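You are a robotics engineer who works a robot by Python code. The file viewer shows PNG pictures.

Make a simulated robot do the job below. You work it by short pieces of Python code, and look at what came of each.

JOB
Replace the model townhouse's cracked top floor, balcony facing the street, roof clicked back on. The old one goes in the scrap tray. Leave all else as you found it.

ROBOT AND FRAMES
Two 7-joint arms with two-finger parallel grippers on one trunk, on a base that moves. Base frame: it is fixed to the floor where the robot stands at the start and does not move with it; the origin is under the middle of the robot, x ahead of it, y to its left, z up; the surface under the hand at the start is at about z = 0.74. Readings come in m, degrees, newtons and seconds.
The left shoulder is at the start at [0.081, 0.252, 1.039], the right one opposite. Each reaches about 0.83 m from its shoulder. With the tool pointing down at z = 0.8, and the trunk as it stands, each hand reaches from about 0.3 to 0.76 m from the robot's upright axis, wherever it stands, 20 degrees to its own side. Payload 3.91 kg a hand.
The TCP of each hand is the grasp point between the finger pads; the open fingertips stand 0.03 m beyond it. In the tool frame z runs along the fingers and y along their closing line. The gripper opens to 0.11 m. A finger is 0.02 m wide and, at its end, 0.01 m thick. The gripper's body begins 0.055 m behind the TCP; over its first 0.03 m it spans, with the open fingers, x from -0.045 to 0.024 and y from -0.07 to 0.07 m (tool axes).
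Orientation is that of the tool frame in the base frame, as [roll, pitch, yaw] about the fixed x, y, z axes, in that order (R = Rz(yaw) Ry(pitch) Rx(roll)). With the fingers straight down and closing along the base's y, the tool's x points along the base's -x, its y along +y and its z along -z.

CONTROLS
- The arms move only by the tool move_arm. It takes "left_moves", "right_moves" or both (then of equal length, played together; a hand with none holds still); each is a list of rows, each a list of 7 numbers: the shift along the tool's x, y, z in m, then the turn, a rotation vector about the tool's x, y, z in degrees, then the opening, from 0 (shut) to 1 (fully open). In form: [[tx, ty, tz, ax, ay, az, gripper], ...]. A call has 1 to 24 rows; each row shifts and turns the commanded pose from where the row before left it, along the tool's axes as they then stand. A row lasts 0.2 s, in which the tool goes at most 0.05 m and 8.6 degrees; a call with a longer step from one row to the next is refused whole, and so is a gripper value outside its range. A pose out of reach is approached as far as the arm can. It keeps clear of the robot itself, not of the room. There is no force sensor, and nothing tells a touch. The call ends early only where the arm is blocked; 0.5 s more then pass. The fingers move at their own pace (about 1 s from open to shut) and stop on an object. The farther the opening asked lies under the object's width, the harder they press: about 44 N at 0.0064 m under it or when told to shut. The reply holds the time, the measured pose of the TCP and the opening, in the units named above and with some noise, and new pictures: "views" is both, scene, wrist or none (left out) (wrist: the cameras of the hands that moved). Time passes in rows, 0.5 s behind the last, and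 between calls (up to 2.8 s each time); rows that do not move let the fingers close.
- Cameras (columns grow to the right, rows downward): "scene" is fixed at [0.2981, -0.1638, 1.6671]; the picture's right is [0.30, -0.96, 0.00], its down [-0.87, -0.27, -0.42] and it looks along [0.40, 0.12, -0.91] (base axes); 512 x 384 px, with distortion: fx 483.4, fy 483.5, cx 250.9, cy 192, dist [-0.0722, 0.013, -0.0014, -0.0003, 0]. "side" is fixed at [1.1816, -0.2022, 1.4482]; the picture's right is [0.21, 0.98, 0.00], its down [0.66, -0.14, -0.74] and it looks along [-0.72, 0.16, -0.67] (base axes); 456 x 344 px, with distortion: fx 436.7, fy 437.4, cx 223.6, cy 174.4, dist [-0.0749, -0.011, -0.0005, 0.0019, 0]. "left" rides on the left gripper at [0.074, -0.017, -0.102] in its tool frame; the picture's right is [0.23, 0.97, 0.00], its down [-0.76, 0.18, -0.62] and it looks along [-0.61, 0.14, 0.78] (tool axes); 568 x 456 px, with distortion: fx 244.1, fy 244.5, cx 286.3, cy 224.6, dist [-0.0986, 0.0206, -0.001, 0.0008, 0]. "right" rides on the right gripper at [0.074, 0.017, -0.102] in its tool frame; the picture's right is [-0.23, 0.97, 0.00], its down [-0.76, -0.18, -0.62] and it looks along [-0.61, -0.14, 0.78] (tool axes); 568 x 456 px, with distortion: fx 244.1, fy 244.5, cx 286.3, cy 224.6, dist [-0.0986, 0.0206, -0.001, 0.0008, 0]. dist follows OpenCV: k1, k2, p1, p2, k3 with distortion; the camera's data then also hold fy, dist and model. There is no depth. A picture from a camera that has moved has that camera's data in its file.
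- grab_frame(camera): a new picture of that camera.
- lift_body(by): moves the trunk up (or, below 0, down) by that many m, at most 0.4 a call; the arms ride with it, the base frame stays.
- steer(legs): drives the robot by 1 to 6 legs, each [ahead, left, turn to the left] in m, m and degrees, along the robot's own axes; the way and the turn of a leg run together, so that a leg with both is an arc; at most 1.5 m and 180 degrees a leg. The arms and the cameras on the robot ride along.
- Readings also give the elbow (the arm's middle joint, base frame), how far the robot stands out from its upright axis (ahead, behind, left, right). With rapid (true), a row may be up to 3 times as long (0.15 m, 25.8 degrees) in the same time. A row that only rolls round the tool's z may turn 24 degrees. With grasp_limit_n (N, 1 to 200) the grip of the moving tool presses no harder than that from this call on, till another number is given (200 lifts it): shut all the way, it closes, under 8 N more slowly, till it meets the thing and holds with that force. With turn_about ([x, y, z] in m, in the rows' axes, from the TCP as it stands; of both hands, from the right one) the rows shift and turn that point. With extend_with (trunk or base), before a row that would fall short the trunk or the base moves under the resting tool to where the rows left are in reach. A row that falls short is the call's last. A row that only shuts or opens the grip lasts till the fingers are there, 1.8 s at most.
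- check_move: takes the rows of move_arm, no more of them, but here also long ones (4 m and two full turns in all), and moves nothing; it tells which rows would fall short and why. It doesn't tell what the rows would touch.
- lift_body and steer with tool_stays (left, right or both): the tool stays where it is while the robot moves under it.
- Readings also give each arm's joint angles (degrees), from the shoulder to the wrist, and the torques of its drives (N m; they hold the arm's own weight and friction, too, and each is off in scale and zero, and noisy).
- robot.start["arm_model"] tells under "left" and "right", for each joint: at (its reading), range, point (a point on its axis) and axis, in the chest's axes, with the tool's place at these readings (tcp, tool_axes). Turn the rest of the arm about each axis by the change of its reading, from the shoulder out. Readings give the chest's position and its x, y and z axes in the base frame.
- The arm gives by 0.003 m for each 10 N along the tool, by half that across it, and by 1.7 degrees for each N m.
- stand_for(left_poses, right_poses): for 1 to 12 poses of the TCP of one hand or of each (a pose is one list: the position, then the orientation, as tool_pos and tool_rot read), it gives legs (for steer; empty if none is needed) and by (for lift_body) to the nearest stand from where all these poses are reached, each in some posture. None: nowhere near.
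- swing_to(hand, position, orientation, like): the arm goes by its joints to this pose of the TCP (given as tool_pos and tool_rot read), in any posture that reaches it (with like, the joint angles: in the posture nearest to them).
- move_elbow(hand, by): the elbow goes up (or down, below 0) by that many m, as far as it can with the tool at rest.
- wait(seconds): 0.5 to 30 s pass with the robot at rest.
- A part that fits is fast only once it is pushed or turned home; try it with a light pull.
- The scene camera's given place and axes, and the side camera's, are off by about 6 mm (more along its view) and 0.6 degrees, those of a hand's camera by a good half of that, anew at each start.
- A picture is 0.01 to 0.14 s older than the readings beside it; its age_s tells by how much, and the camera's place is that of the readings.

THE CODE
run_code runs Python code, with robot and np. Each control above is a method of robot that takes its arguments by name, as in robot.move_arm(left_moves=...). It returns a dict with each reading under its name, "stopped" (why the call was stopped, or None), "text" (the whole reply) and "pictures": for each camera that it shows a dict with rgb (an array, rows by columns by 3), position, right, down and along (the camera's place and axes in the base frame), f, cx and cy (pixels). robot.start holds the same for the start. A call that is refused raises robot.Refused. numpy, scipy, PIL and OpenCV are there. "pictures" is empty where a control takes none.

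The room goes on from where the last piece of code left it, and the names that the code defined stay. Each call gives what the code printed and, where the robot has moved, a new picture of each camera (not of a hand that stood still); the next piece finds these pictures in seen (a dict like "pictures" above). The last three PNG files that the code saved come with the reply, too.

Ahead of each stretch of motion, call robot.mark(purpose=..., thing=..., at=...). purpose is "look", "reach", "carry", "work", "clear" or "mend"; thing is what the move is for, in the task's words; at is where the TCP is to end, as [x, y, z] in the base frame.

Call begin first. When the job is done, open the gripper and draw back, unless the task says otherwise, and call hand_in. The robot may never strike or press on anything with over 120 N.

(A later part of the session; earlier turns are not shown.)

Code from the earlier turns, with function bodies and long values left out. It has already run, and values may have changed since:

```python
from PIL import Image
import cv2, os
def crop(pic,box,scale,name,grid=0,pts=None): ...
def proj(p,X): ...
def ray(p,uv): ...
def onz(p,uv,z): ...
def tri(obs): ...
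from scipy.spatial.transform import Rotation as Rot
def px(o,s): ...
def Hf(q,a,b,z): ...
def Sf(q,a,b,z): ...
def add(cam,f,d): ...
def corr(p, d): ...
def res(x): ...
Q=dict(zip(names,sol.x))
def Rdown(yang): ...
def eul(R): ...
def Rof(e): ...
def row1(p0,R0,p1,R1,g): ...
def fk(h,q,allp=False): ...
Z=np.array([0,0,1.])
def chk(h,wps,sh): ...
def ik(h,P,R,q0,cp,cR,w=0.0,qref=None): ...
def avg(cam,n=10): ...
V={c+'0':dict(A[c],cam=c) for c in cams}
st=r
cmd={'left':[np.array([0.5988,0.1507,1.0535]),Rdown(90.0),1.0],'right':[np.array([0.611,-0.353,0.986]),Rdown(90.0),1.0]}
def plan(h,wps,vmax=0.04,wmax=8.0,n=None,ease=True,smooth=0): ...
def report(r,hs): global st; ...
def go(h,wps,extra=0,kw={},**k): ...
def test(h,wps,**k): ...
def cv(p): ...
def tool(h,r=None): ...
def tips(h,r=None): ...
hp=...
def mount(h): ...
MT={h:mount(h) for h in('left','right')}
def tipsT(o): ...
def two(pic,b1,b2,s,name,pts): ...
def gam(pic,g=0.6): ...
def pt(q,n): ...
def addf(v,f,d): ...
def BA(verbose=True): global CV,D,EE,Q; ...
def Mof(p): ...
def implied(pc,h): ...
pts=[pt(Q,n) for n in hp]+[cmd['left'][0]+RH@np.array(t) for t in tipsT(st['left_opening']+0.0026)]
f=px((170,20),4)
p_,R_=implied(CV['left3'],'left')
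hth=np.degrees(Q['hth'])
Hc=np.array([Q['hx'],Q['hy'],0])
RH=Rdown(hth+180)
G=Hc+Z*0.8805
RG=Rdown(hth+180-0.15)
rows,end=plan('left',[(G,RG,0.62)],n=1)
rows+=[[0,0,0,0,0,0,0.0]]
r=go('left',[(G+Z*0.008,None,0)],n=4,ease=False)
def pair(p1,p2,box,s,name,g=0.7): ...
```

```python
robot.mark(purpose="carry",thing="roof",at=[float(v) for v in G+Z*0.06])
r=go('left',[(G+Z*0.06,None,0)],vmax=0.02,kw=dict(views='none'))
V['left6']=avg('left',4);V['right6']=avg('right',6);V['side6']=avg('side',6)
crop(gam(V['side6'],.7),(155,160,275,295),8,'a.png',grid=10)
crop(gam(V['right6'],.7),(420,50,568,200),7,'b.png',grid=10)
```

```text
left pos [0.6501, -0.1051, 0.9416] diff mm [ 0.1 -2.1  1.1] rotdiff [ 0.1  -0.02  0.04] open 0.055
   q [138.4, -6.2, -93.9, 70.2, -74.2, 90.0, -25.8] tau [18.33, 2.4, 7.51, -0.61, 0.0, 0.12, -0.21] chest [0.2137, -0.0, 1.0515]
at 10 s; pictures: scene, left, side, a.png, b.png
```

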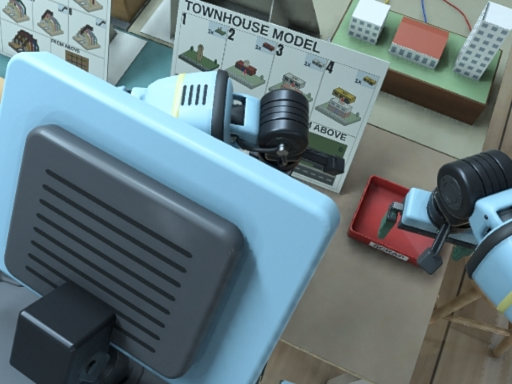

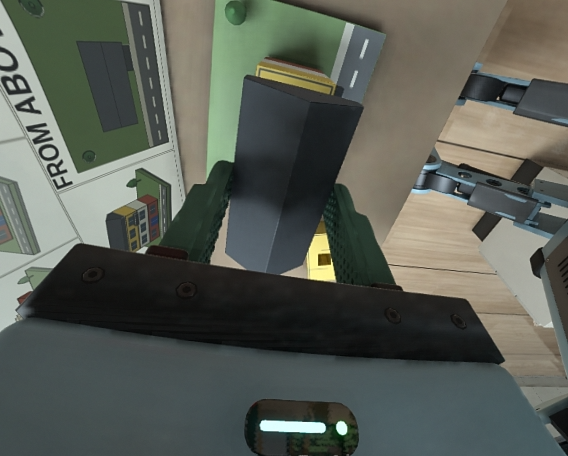

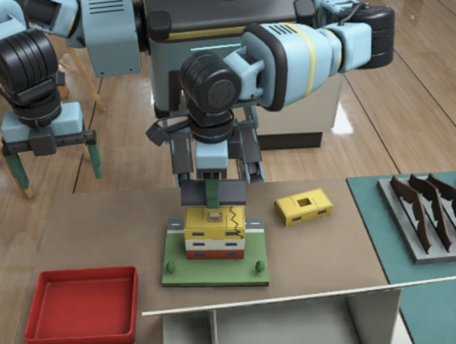

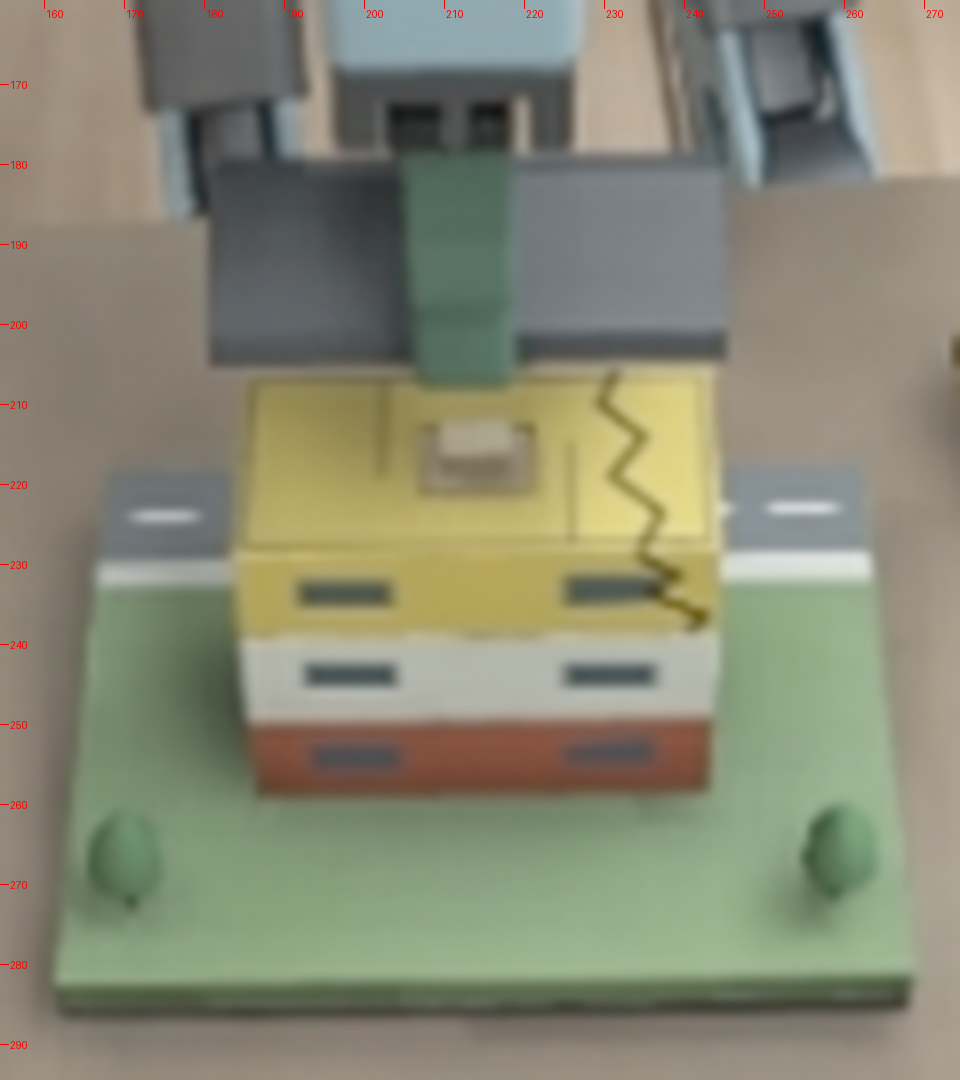

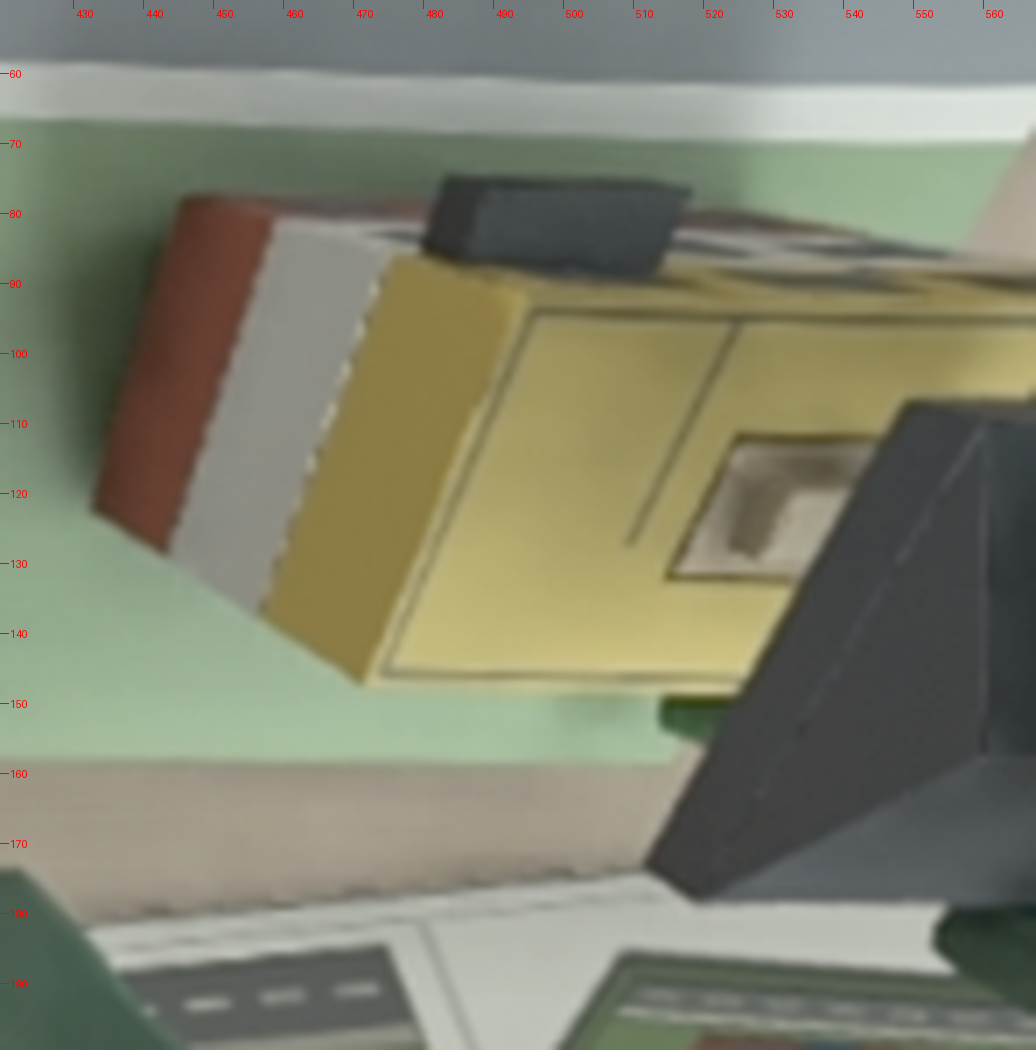

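```python
PK=np.array([0.63,0.33,0.99])
test('left',[(PK,None,0)])
robot.mark(purpose="carry",thing="roof",at=[float(v) for v in PK])
r=go('left',[(PK,None,0)],kw=dict(views='none'))
cp=np.array(st['chest position']);cR=np.array(st['chest axes']).T
tgt=Hc+Z*0.935
qt,err,el,m=ik('right',tgt,RH,[136,29,-89,101,102,-95,-6],cp,cR,w=8);print(np.round(qt),err,el)
q0=np.array(st['right_joint angles'])
for s in np.linspace(0,1,11):
    p,R_,pts,ax=fk('right',q0+(qt-q0)*s,True);print(np.round(cR@p+cp,3),np.round((cR@R_)[:,2],2),np.round(cR@pts[3]+cp,2))
print(onz(CV['right0'],(128,130),0), st['left_elbow'])
```

```text
13 every row is in reach
left pos [0.629, 0.3296, 0.9902] diff mm [-1.  -0.4  0.2] rotdiff [ 0.1  -0.02  0.04] open 0.055
   q [145.4, 60.9, -93.0, 106.9, -75.1, 102.2, -54.5] tau [13.24, -3.46, 8.14, -0.68, -0.12, 0.22, -0.2] chest [0.2141, -0.0, 1.0501]
[135.  29. -89. 101. 101. -94.  -6.] 4.122202493494224e-17 [ 0.53083199 -0.38654906  1.09849346]
[ 0.611 -0.353  0.985] [-0. -0. -1.] [ 0.35 -0.51  1.21]
[ 0.594 -0.419  0.986] [ 0.05  0.07 -1.  ] [ 0.3  -0.54  1.19]
[ 0.578 -0.456  0.967] [ 0.09  0.18 -0.98] [ 0.26 -0.57  1.14]
[ 0.573 -0.463  0.935] [ 0.1   0.31 -0.95] [ 0.25 -0.58  1.08]
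[ 0.583 -0.44   0.903] [ 0.09  0.43 -0.9 ] [ 0.27 -0.58  1.03]
[ 0.603 -0.392  0.882] [ 0.04  0.52 -0.86] [ 0.3  -0.57  0.99]
[ 0.625 -0.328  0.876] [-0.03  0.55 -0.83] [ 0.36 -0.55  0.96]
[ 0.642 -0.258  0.884] [-0.1   0.52 -0.85] [ 0.41 -0.52  0.97]
[ 0.649 -0.191  0.899] [-0.14  0.41 -0.9 ] [ 0.47 -0.48  0.99]
[ 0.65  -0.138  0.917] [-0.11  0.23 -0.97] [ 0.51 -0.44  1.04]
[ 0.65  -0.103  0.935] [-0. -0. -1.] [ 0.53 -0.39  1.1 ]
[ 0.53346463 -1.11232342  0.        ] [0.4091, 0.5278, 1.1064]
at 13 s; pictures: scene, left, side
```

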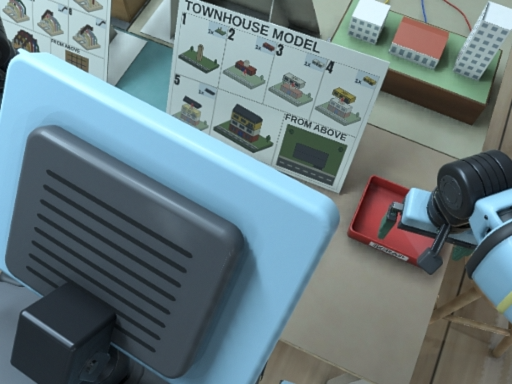

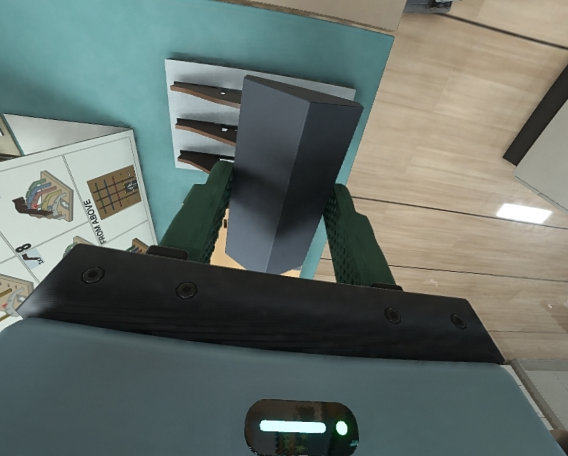

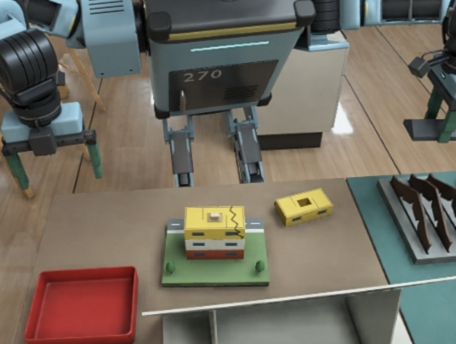

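```python
V['right7']=avg('right',6);V['side7']=avg('side',8)
tgt=Hc+[-0.003,-0.015,0.965]
qt,err,el,m=ik('right',tgt,RH,[136,29,-89,101,102,-95,-6],cp,cR,w=8);print(np.round(qt),err,el)
robot.mark(purpose="reach",thing="cracked top floor",at=[float(v) for v in tgt])
r=robot.swing_to(hand='right',position=[float(v) for v in tgt],orientation=[float(v) for v in eul(RH)],like=[float(v) for v in qt])
cmd['right']=[tgt.copy(),RH.copy(),1.0];report(r,['right']);print(r['text'])
V['right8']=avg('right')
hp2=['base_FL','base_FR','base_BL','base_BR','f3_FR','f3_BR','f3_FL','f3_BL','f0_FR','f0_BR','st_FR','st_BR','st_FL','st_BL']
crop(gam(V['right8'],.8),(170,0,400,300),4,'a.png',grid=10,pts=proj(cv(V['right8']),[pt(Q,n) for n in hp2]))
crop(gam(V['right7'],.8),(470,70,568,160),10,'b.png',grid=10)
```

```text
[138.  31. -88. 101. 104. -96.  -7.] 2.74149974549019e-16 [ 0.52224573 -0.39736151  1.11379304]
right pos [0.6484, -0.1182, 0.965] diff mm [ 1.4 -0.2  0. ] rotdiff [ 0.12  0.08 -0.11] open 0.1098
   q [138.6, 30.9, -89.2, 101.0, 104.5, -95.8, -7.4] tau [16.8, 0.57, 7.82, -2.34, 0.23, 0.04, 0.44] chest [0.2137, -0.0011, 1.0495]
time: 19.1
left_tool_pos: [0.6292, 0.3291, 0.9905]
left_tool_rot: [180.0, 0.1, -101.7]
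left_opening: 0.055
left_joint angles: [146.0, 60.8, -93.5, 106.8, -74.9, 102.2, -54.4]
left_joint torques: [13.67, -3.82, 8.06, -0.55, 0.03, -0.02, -0.27]
left_elbow: [0.4091, 0.5278, 1.1064]
right_tool_pos: [0.6484, -0.1182, 0.965]
right_tool_rot: [179.9, 0.1, -101.7]
right_opening: 0.1098
right_joint angles: [138.6, 30.9, -89.2, 101.0, 104.5, -95.8, -7.4]
right_joint torques: [16.8, 0.57, 7.82, -2.34, 0.23, 0.04, 0.44]
right_elbow: [0.52, -0.3919, 1.1149]
trunk travel left (down, up): [-0.3, 0.214]
robot x, y, heading: [0.1494, -0.0025, -0.1]
stands out: [0.569, 0.316, 0.597, 0.459]
chest position: [0.2137, -0.0011, 1.0495]
chest axes: [[0.8325, 0.0, -0.554], [0.0, 1.0, 0.0], [0.554, 0.0, 0.8325]]
at 19 s; pictures: scene, right, side, a.png, b.png
```

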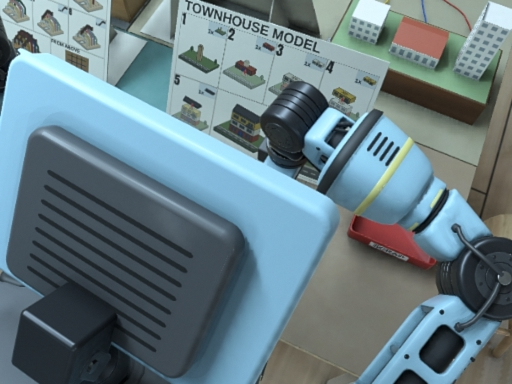

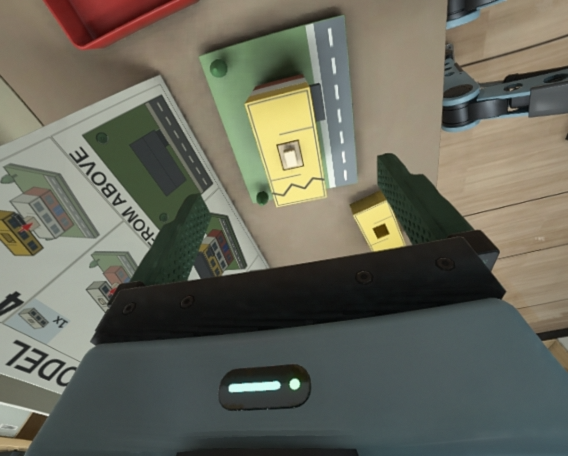

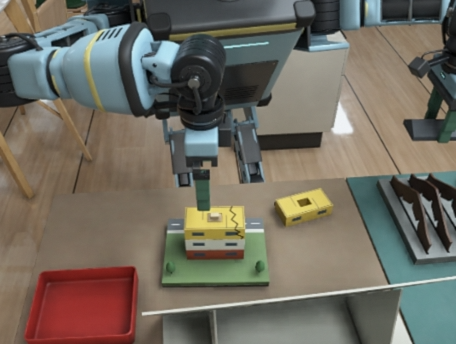

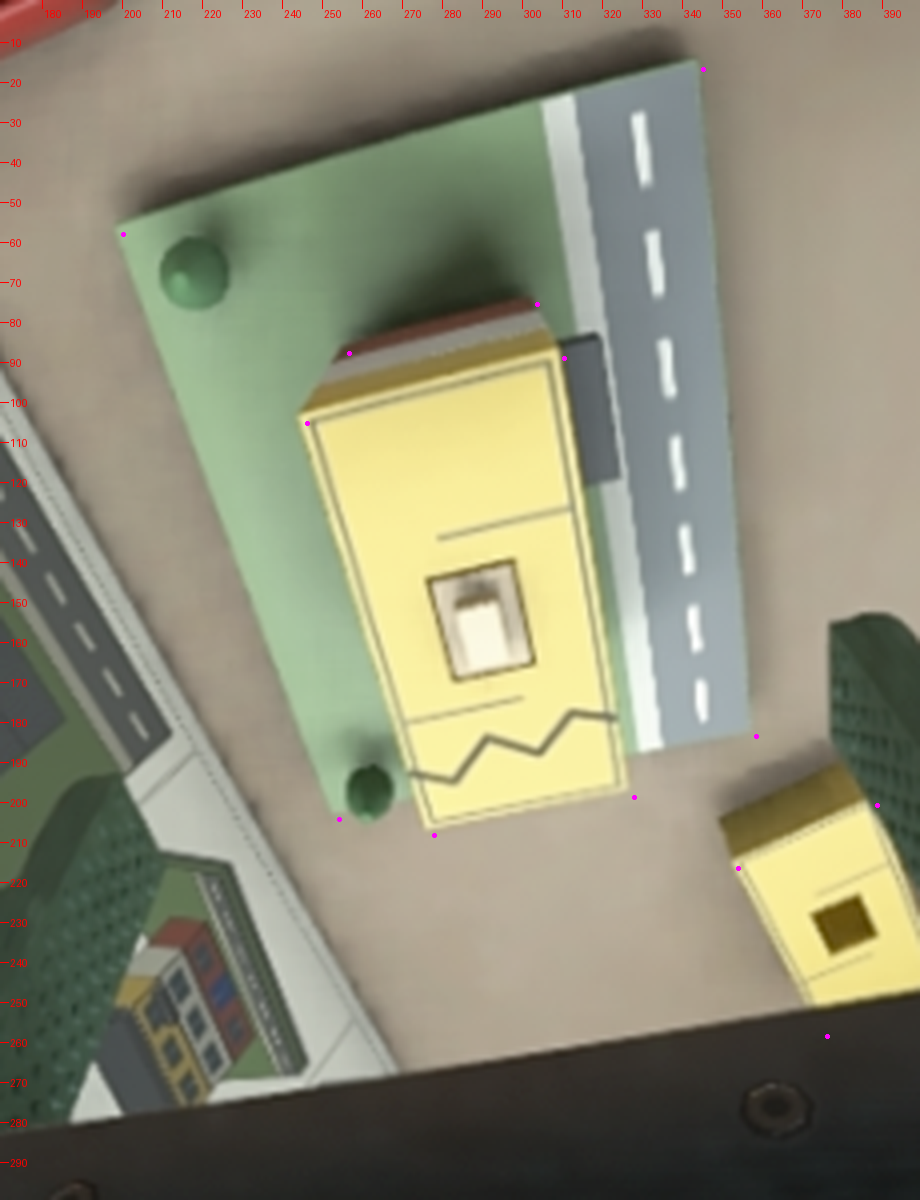

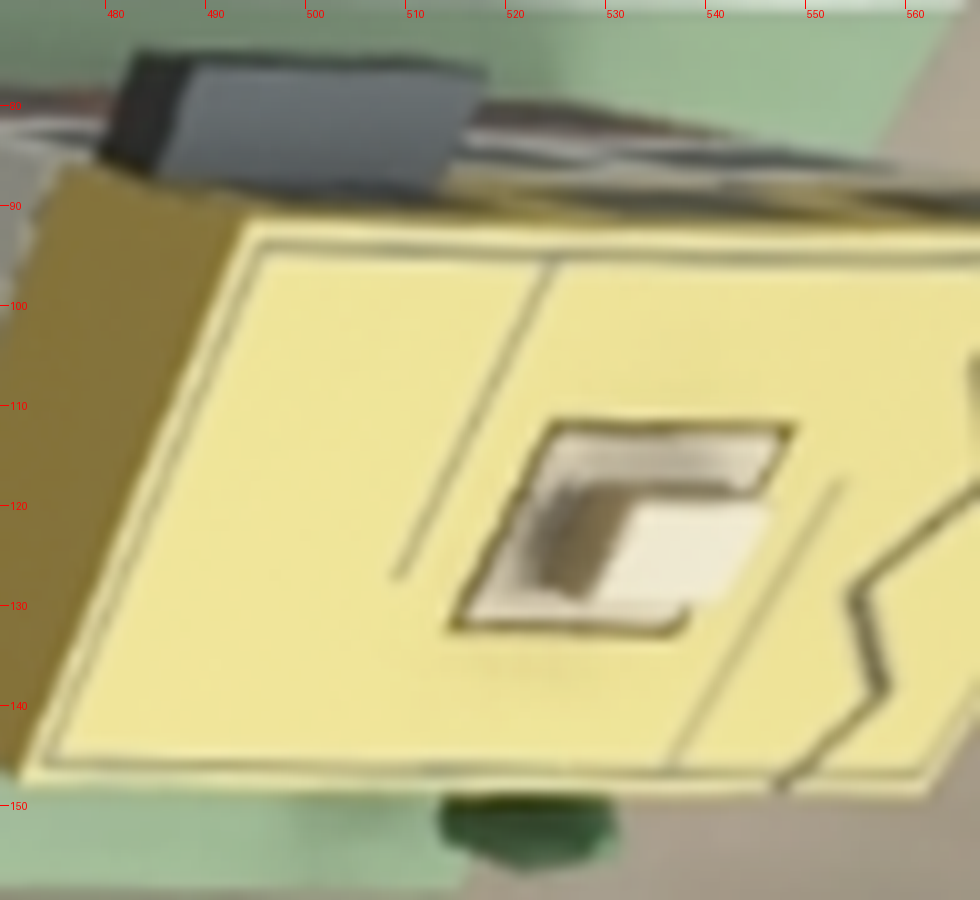

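```python
add('right8',px((170,0),4),dict(base_BR=(115,226),base_FR=(697,60),base_FL=(751,731),base_BL=(334,813),f3_BR=(298,414),f3_FR=(558,348),f3_FL=(629,791),f3_BL=(427,829),f0_BR=(341,344),f0_FR=(532,294),st_BR=(733,863),sb_BR=(719,821),sh_BR=(811,912),sh_FR=(859,895),sh_FL=(878,936),sh_BL=(831,955)))
BA()
p_,R_=implied(CV['right8'],'right')
hth=np.degrees(Q['hth']); Hc=np.array([Q['hx'],Q['hy'],0]);RH=Rdown(hth+180)
print(p_,cmd['right'][0],Rot.from_matrix(R_@RH.T).as_rotvec(degrees=True))
cmd['right'][0]=0.7*p_+0.3*np.array(st['right_tool_pos'])
cmd['right'][1]=Rot.from_rotvec([0.1,0.06,-0.08],degrees=True).as_matrix()@cmd['right'][1]
zf=Q['zb']+2*Q['H']
GF=Hc+Z*(zf+0.006+0.03)
robot.mark(purpose="reach",thing="cracked top floor",at=[float(v) for v in GF])
r=go('right',[(Hc+Z*0.91,RH,0.72),(GF,RH,0.64)],vmax=0.025,kw=dict(views='none'))
V['right9']=avg('right');V['side9']=avg('side')
crop(gam(V['right9'],.8),(170,0,420,300),4,'a.png',grid=10,pts=proj(cv(V['right9']),[pt(Q,n) for n in hp2]))
crop(gam(V['side9'],.8),(170,180,260,270),10,'c.png',grid=10)
```

```text
hx 0.6502(0.4), hy -0.1032(0.4), hth -0.2022(1.6), zb 0.7581(0.7), BL 0.0997(0.2), BF 0.0796(0.2), BB 0.0795(0.4), L 0.0549(0.1), W 0.0278(0.1), H 0.0303(0.1), RL 0.0546(0.1), RW 0.0278(0.1), e 0.0097(0.3), rh 0.0200(0.3), sx 0.5801(0.5), sy 0.1065(0.5), sth 0.1159(3.6), zt 0.7408(0.9), hole 0.0105(0.2), holeL 0.0136(0.2), fo 0.0015(0.2), fw 0.0097(0.1)
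[-11.58374056   6.63841338]
scene [ 0.0017 -0.0018 -0.0151  0.0017  0.0049 -0.0082]
side [ 0.0011  0.0022  0.0019  0.001  -0.0005  0.003 ]
left [ 0.0029 -0.0003  0.005  -0.0023  0.0014  0.0071]
right [-0.0006  0.0004 -0.0041 -0.003   0.0017  0.0007]
left0 [-0.3  0.2 -0.5 -0.3 -0.8  0.1]
right0 [ 0.2 -0.1  0.3  0.3 -0.1  0.1]
left1 [ 0.2 -0.3 -0.1  0.1 -0.   0.4]
right1 [-0.2  0.2 -0.3 -0.  -0.2  0. ]
left2 [-0.2 -1.1  0.   0.3  0.1 -0.1]
left3 [-0.4 -0.6  0.1  0.1  0.4  0.1]
right8 [ 1.1  1.2  0.3 -1.4  1.2  0.2]
[0.29720537 0.29029677] [(('left1', 'f1_FR'), array([-1.2,  0.1]))]
roof bottom 0.8491633611594981
[ 0.6474551  -0.117979    0.96591685] [ 0.64701521 -0.11802722  0.965     ] [ 0.00066064  0.12578932 -0.04008107]
right pos [0.6493, -0.1026, 0.8527] diff mm [-0.9  0.6 -2.1] rotdiff [-0.2   0.04 -0.12] open 0.0709
   q [129.1, 29.2, -95.4, 103.3, 93.8, -86.5, -4.4] tau [17.09, 1.42, 7.8, -1.31, 0.17, 0.03, 0.44] chest [0.2144, 0.0001, 1.0476]
at 21 s; pictures: scene, right, side, a.png, c.png
```

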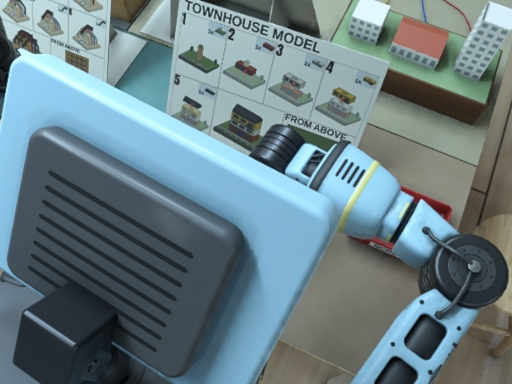

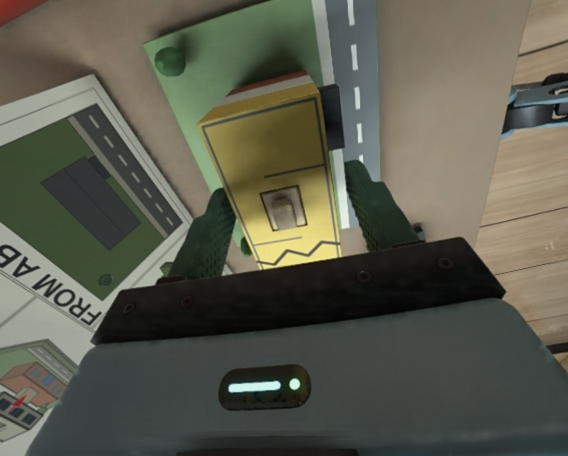

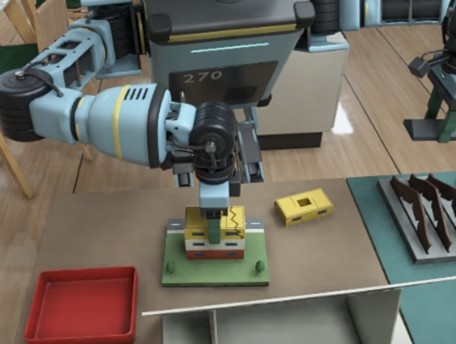

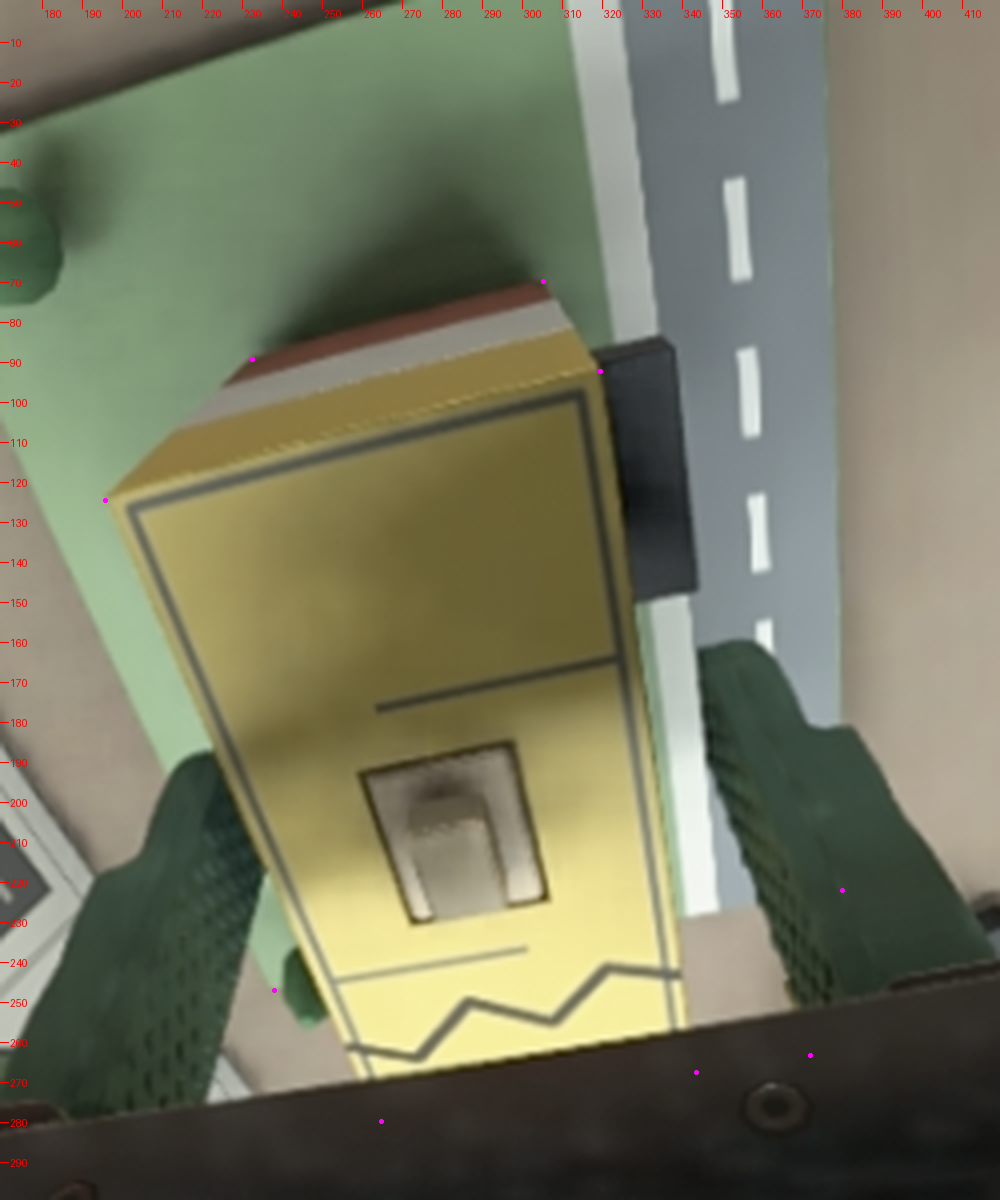

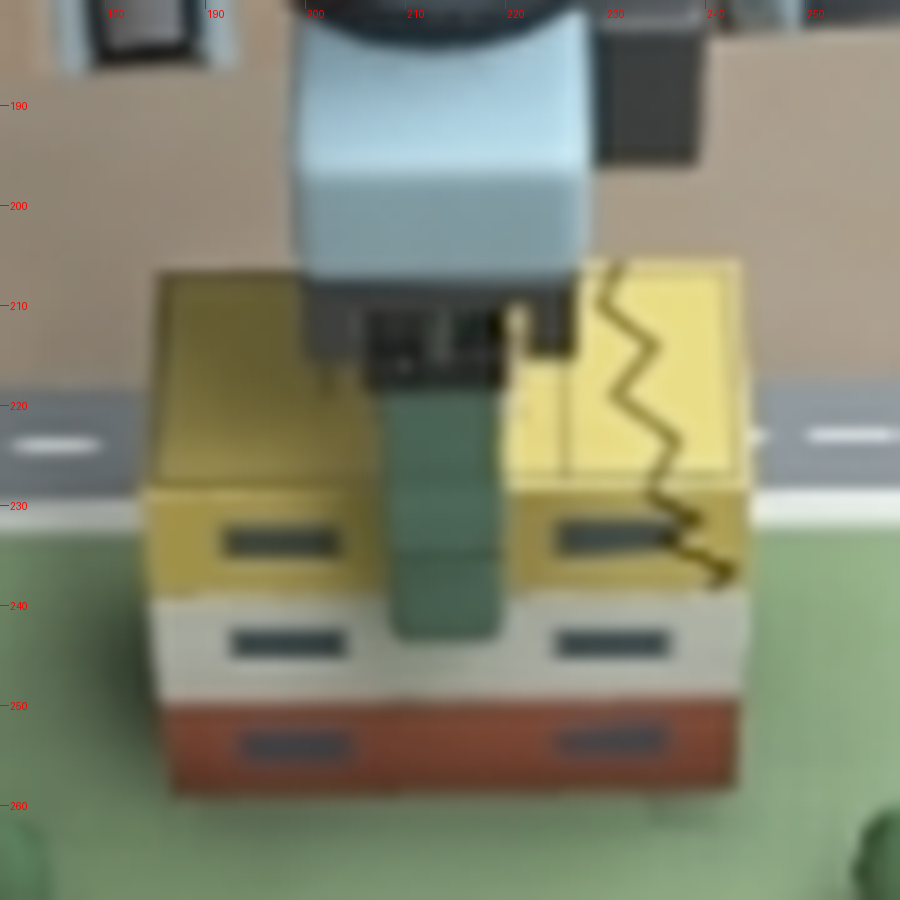

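```python
_pt3=pt
def pt(q,n):
    if isinstance(n,str) and n.startswith('oh_'):
        a={'F':-1,'B':1}[n[3]]; b={'L':1,'R':-1}[n[4]]
        return Hf(q,a*q['hole'],b*q['holeL'],q['zb']+3*q['H'])
    return _pt3(q,n)
f=px((170,0),4)
add('right9',f,dict(f3_BR=(104,498),f3_FR=(599,369),f0_BR=(253,357),f0_FR=(542,279),f2_BR=(178,430),f2_FR=(575,328),f1_BR=(221,387),f1_FR=(555,297),oh_BR=(358,772),oh_FR=(513,739),oh_FL=(551,901),oh_BL=(412,926)))
add('right8',f,dict(oh_BR=(425,578),oh_FR=(515,558),oh_FL=(537,665),oh_BL=(453,683)))
addf('rightT',f,[(('T',.0709,1,1),(699,650))])
BA()
p_,R_=implied(CV['right9'],'right')
hth=np.degrees(Q['hth']); Hc=np.array([Q['hx'],Q['hy'],0]);RH=Rdown(hth+180)
print(p_,cmd['right'][0],Rot.from_matrix(R_@RH.T).as_rotvec(degrees=True), 'floor bottom in tool',R_.T@(Hc+Z*(Q['zb']+2*Q['H'])-p_))
crop(gam(V['right9'],.7),(245,170,325,245),13,'a.png',grid=10,pts=proj(CV['right9'],[pt(Q,'oh_'+c) for c in('FL','FR','BL','BR')]))
```

```text
hx 0.6502(0.3), hy -0.1033(0.4), hth -0.2026(1.5), zb 0.7578(0.7), BL 0.0998(0.2), BF 0.0796(0.2), BB 0.0795(0.4), L 0.0549(0.1), W 0.0278(0.1), H 0.0304(0.1), RL 0.0546(0.1), RW 0.0278(0.1), e 0.0097(0.3), rh 0.0200(0.3), sx 0.5801(0.5), sy 0.1066(0.5), sth 0.1157(3.6), zt 0.7404(0.8), hole 0.0105(0.1), holeL 0.0137(0.1), fo 0.0015(0.2), fw 0.0097(0.1)
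[-11.60586641   6.6272794 ]
scene [ 0.0017 -0.0018 -0.0155  0.0016  0.0051 -0.008 ]
side [ 0.0011  0.0019  0.0015  0.0006 -0.0006  0.0031]
left [ 0.0029 -0.0003  0.0049 -0.0022  0.0014  0.0073]
right [-0.0006  0.0004 -0.0043 -0.0037  0.0012 -0.0001]
left0 [-0.3  0.2 -0.5 -0.3 -0.7  0.1]
right0 [ 0.1 -0.1  0.3  0.4 -0.2  0.2]
left1 [ 0.2 -0.2  0.   0.   0.   0.5]
right1 [-0.2  0.3 -0.2  0.1 -0.3  0.1]
left2 [-0.2 -1.2  0.1  0.3 -0.  -0.1]
left3 [-0.4 -0.8  0.3  0.2  0.3  0.1]
right8 [ 1.2  1.   0.5 -1.1  1.1  0.4]
right9 [ 0.2  0.5 -0.4 -0.5  0.2 -0.7]
[0.31356999 0.28814308] [(('left1', 'f1_FR'), array([-1.2,  0.1])), (('right9', 'f2_BR'), array([-1.4,  0.5]))]
roof bottom 0.8490138799571132
[ 0.6489348  -0.10247055  0.85477336] [ 0.65017513 -0.10323307  0.85482232] [-0.24592818 -0.04762223 -0.12274531] floor bottom in tool [ 0.00045186 -0.0013471   0.03618038]
at 21 s; pictures: a.png
```

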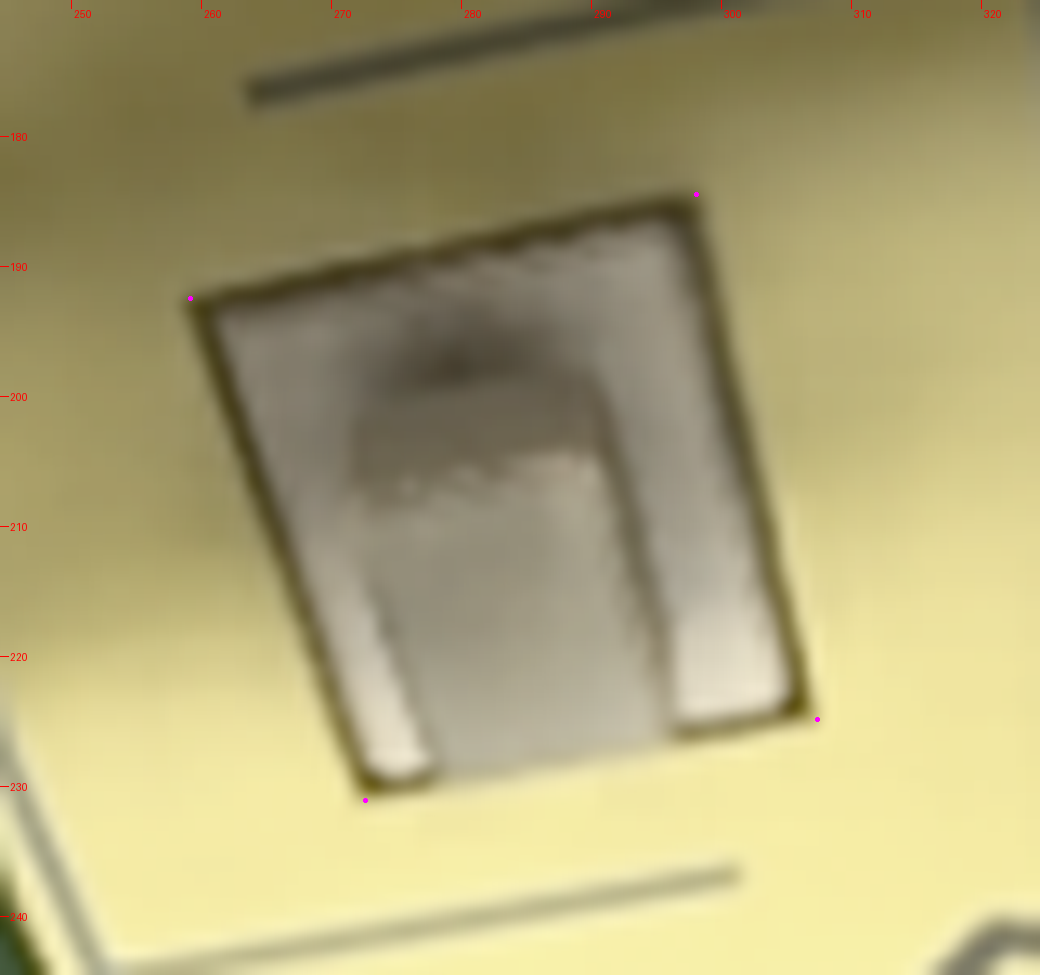

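```python
cmd['right'][0]=p_.copy();cmd['right'][1]=Rot.from_rotvec([-0.2,0,-0.1],degrees=True).as_matrix()@RH
zf=Q['zb']+2*Q['H'];GF=Hc+Z*(zf+0.036)
robot.mark(purpose="work",thing="cracked top floor",at=[float(v) for v in GF+Z*0.065])
rows,end=plan('right',[(GF,RH,0.64)],n=1);rows+=[[0,0,0,0,0,0,0.0]];end[2]=0.0
r=robot.move_arm(right_moves=rows,grasp_limit_n=25,views='none');cmd['right']=end;report(r,['right'])
V['right10']=avg('right');V['side10']=avg('side',6)
ref_read=dict(r)
r=go('right',[(GF+Z*0.065,None,0)],vmax=0.016,kw=dict(views='none'))
V['right11']=avg('right');V['side11']=avg('side',6)
pair(V['side10'],V['side11'],(155,160,275,295),6,'a.png')
pair(V['right10'],V['right11'],(180,40,380,280),3.7,'b.png')
```

```text
right pos [0.6517, -0.1042, 0.8536] diff mm [ 1.5 -0.9 -1. ] rotdiff [0.14 0.18 0.21] open 0.0552
   q [128.9, 29.5, -95.2, 103.1, 93.9, -86.3, -5.3] tau [17.85, 0.36, 8.36, -1.74, 0.15, -0.19, 0.44] chest [0.2144, 0.0001, 1.0476]
right pos [0.6495, -0.1038, 0.9194] diff mm [-0.7 -0.5 -0.2] rotdiff [0.14 0.18 0.21] open 0.0552
   q [133.4, 29.2, -91.2, 101.7, 99.4, -91.7, -6.1] tau [18.02, 0.32, 8.23, -2.14, 0.28, -0.16, 0.34] chest [0.2132, 0.0001, 1.0537]
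at 24 s; pictures: scene, right, side, a.png, b.png
```

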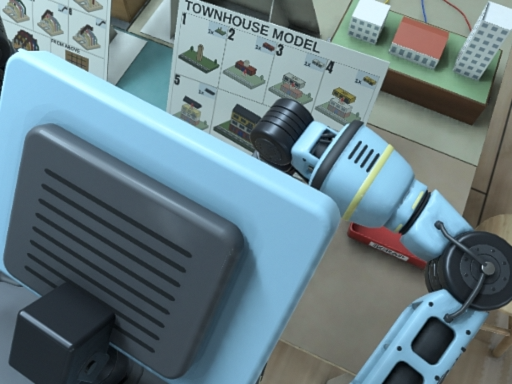

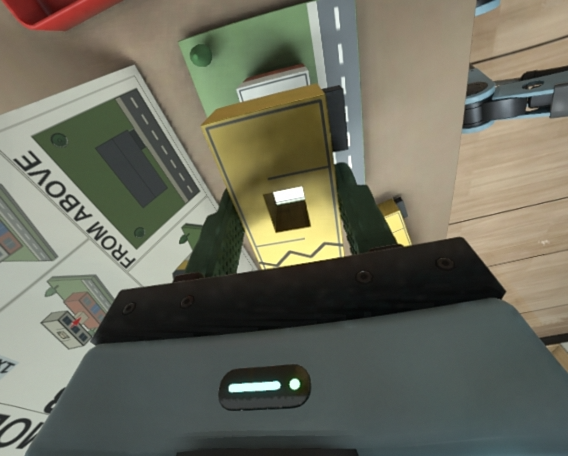

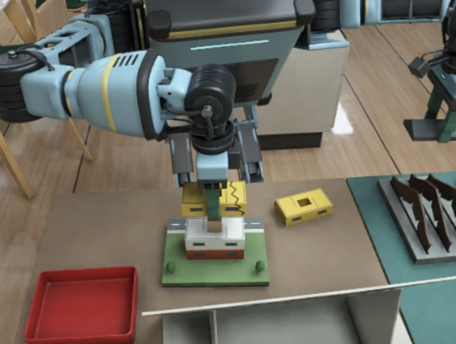

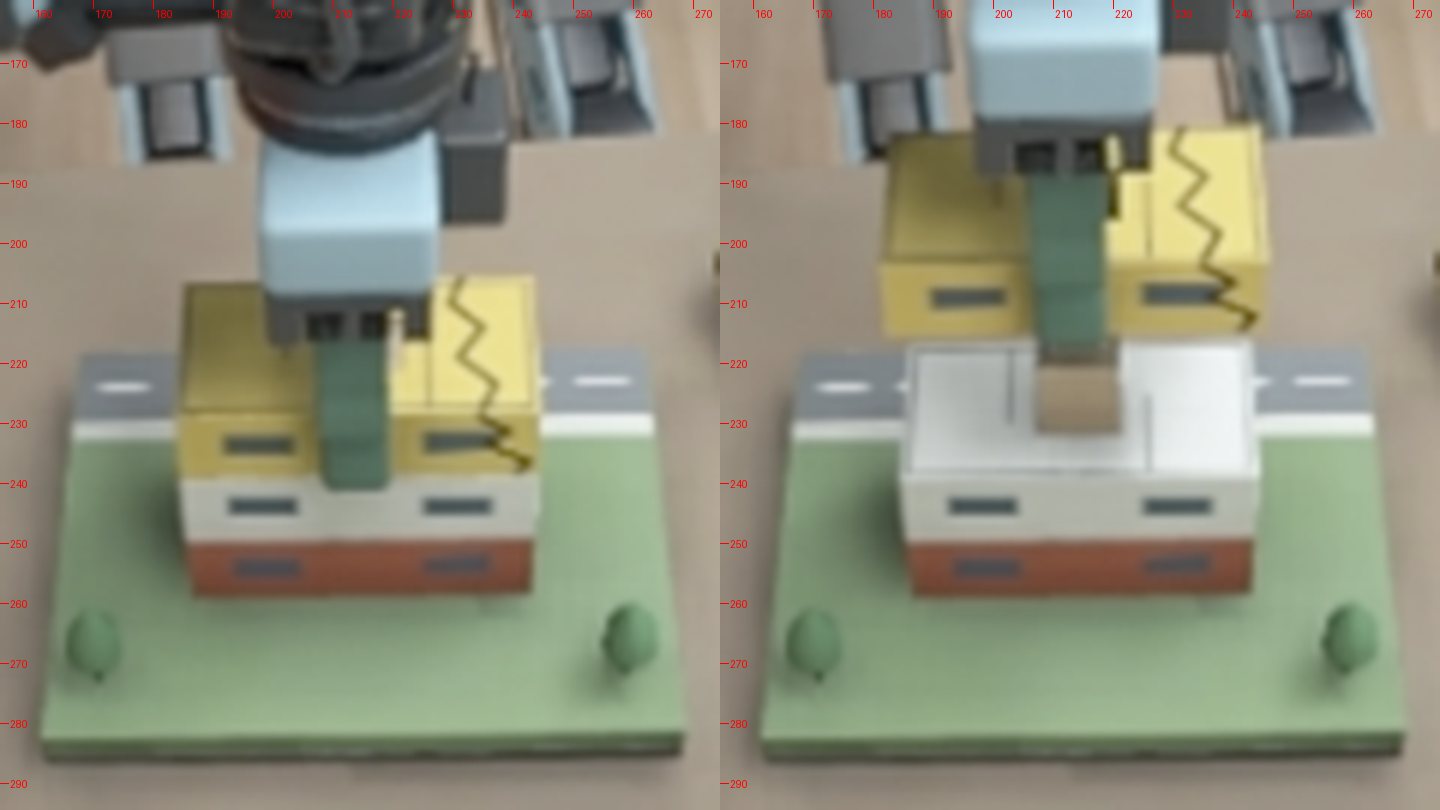

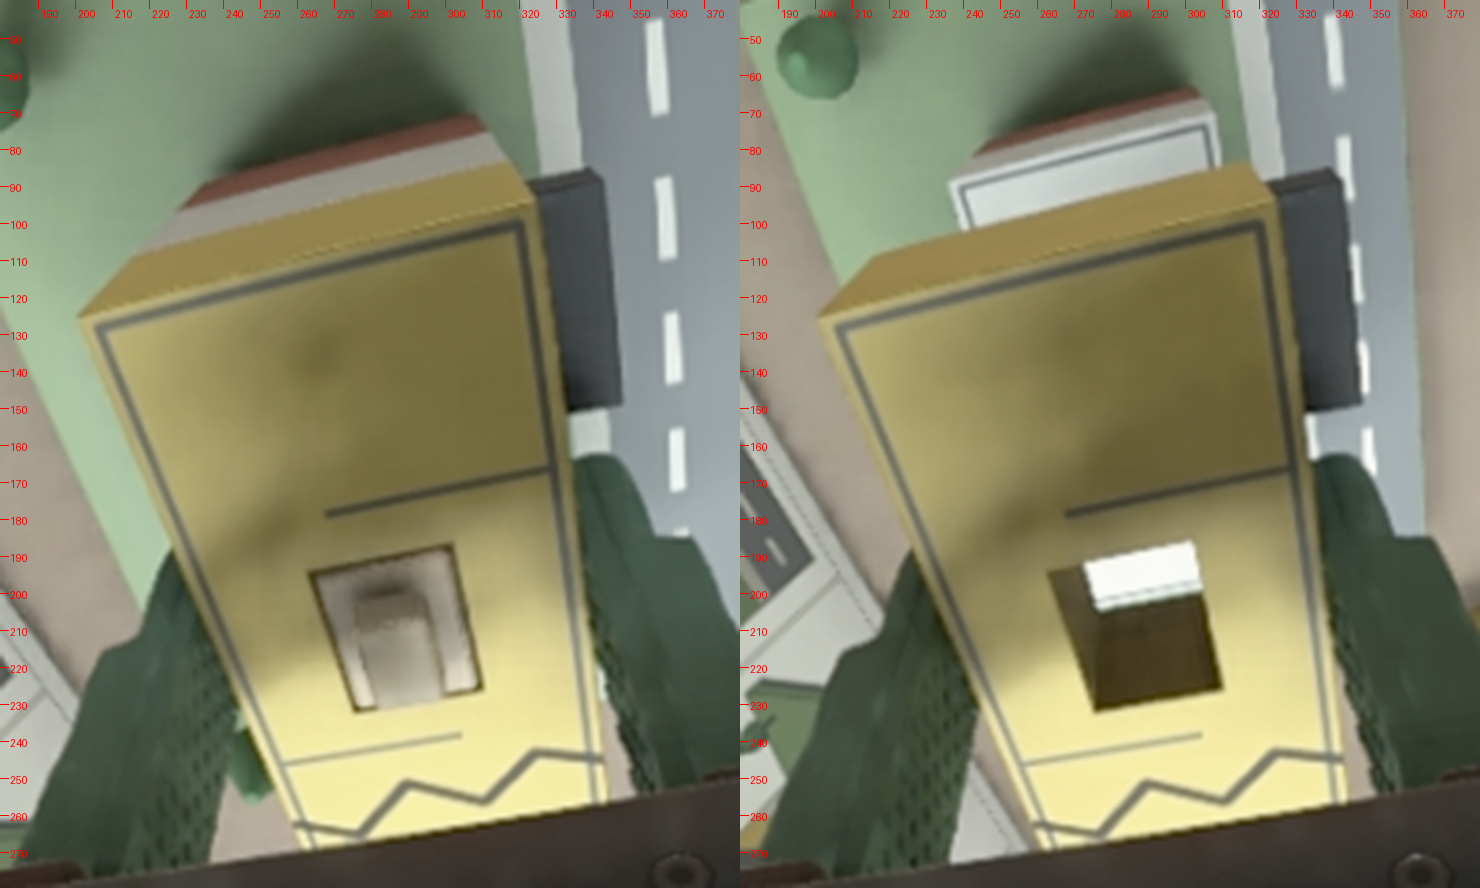

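```python
cs=[onz(CV['right1'],uv,0.779) for uv in((236,152),(363,140),(358,228),(250,237))];print(np.round(cs,3),np.mean(cs,0))
Tc=np.array([0.722,-0.355,0]);RT=Rdown(180-7.6)
TT=Tc+Z*(Q['zt']+0.004+0.036)
wp=[(Hc+[0.02,-0.12,0.92],Rdown(180-9.5),0),(Tc+[0,0.01,0.865],RT,0),(Tc+Z*0.815,RT,0),(TT,RT,0)]
test('right',wp,smooth=1,vmax=0.035)
robot.mark(purpose="carry",thing="cracked top floor",at=[float(v) for v in TT])
r=go('right',wp,smooth=1,vmax=0.035)
```

```text
[[ 0.642 -0.43   0.779]
 [ 0.664 -0.263  0.779]
 [ 0.813 -0.277  0.779]
 [ 0.791 -0.459  0.779]] [ 0.72749675 -0.35727183  0.779     ]
13 every row is in reach
right pos [0.7239, -0.3552, 0.78] diff mm [ 1.9 -0.2 -0.4] rotdiff [-0.2   0.03  0.  ] open 0.0552
   q [120.9, 52.7, -97.3, 86.3, 88.7, -80.5, -48.4] tau [16.19, 1.31, 7.43, -0.84, 0.34, -0.11, 0.35] chest [0.2148, 0.0007, 1.0477]
at 27 s; pictures: scene, right, side
```

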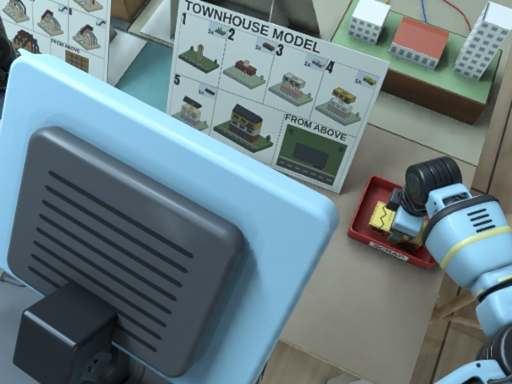

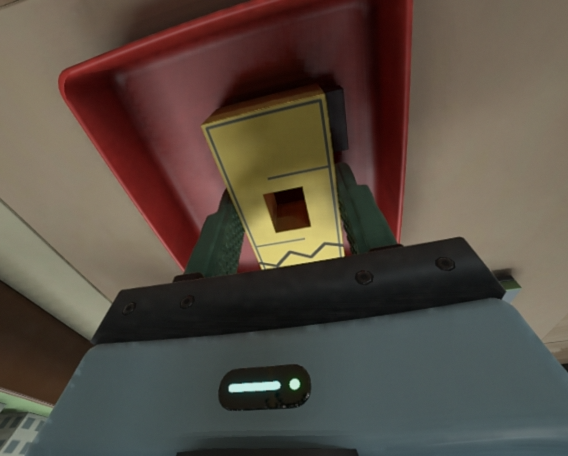

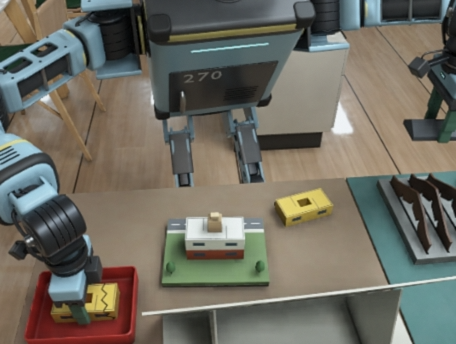

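```python
Sc=np.array([Q['sx'],Q['sy'],0]);sth=np.degrees(Q['sth']);RS=Rdown(sth+180)
GS=Sc+Z*(Q['zt']+0.036)
robot.mark(purpose="clear",thing="cracked top floor",at=[float(v) for v in Tc+Z*0.84])
cmd['right'][2]=0.72
rows,end=plan('right',[(Tc+Z*0.84,RT,0.72)],n=2,ease=False)
r=robot.move_arm(right_moves=[[0,0,0,0,0,0,0.72]]+rows,views='none');cmd['right']=end;report(r,['right'])
wp=[([0.70,-0.30,0.915],Rdown(174),0.72),([0.645,-0.10,0.935],Rdown(180),0.72),(Sc+[0.005,-0.02,0.905],RS,0.72),(Sc+Z*0.83,RS,0.70),(GS,RS,0.68)]
test('right',wp,smooth=1,vmax=0.042)
```

```text
right pos [0.7249, -0.3548, 0.8387] diff mm [ 2.9  0.2 -1.3] rotdiff [0.03 0.2  0.3 ] open 0.0794
   q [125.5, 53.4, -94.8, 87.3, 91.5, -86.9, -48.8] tau [17.38, 0.34, 8.07, -1.27, 0.27, -0.13, 0.34] chest [0.2139, 0.0003, 1.0508]
18 every row is in reach
at 28 s; pictures: scene, right, side
```

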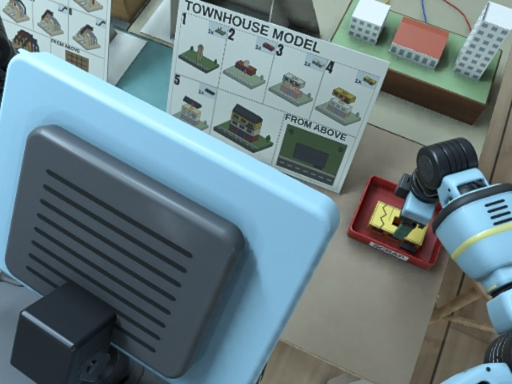

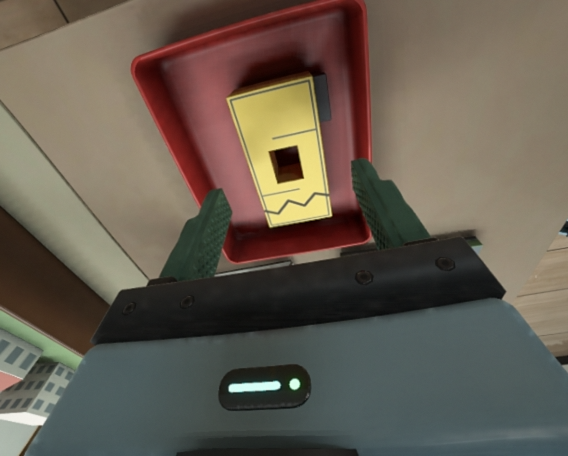

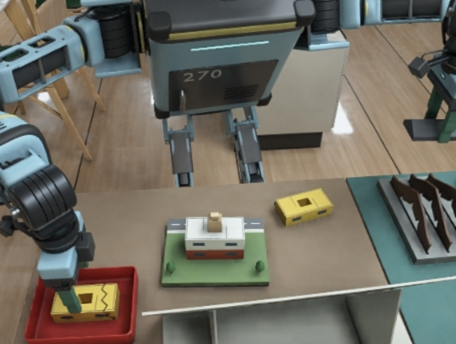

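```python
cmd['right'][0]=cmd['right'][0]+[0.002,0,-0.0005];cmd['right'][1]=Rot.from_rotvec([0,0.14,0.15],degrees=True).as_matrix()@cmd['right'][1]
wp=[([0.70,-0.30,0.915],Rdown(174),0.72),([0.645,-0.10,0.935],Rdown(180),0.72),(Sc+[0.005,-0.02,0.905],RS,0.72),(Sc+Z*0.815,RS,0.70)]
robot.mark(purpose="reach",thing="new top floor",at=[float(v) for v in GS])
r=go('right',wp,smooth=1,vmax=0.042,kw=dict(views='none'))
V['right12']=avg('right');V['side12']=avg('side',8)
sp=['st_FR','st_BR','st_FL','st_BL','sb_FR','sb_BR','sh_FR','sh_BR','sh_FL','sh_BL']
crop(gam(V['right12'],.8),(200,50,370,270),5.5,'a.png',grid=10,pts=proj(cv(V['right12']),[pt(Q,n) for n in sp]))
crop(gam(V['side12'],.8),(170,190,260,270),11,'c.png',grid=10)
```

```text
right pos [0.5798, 0.1069, 0.8132] diff mm [-0.3  0.3 -1.8] rotdiff [ 0.23 -0.28 -0.13] open 0.0773
   q [125.8, -3.8, -97.6, 88.8, 92.0, -82.0, -4.2] tau [16.48, 1.05, 8.07, -1.47, 0.14, -0.01, 0.42] chest [0.2149, 0.0004, 1.0489]
at 32 s; pictures: scene, right, side, a.png, c.png
```

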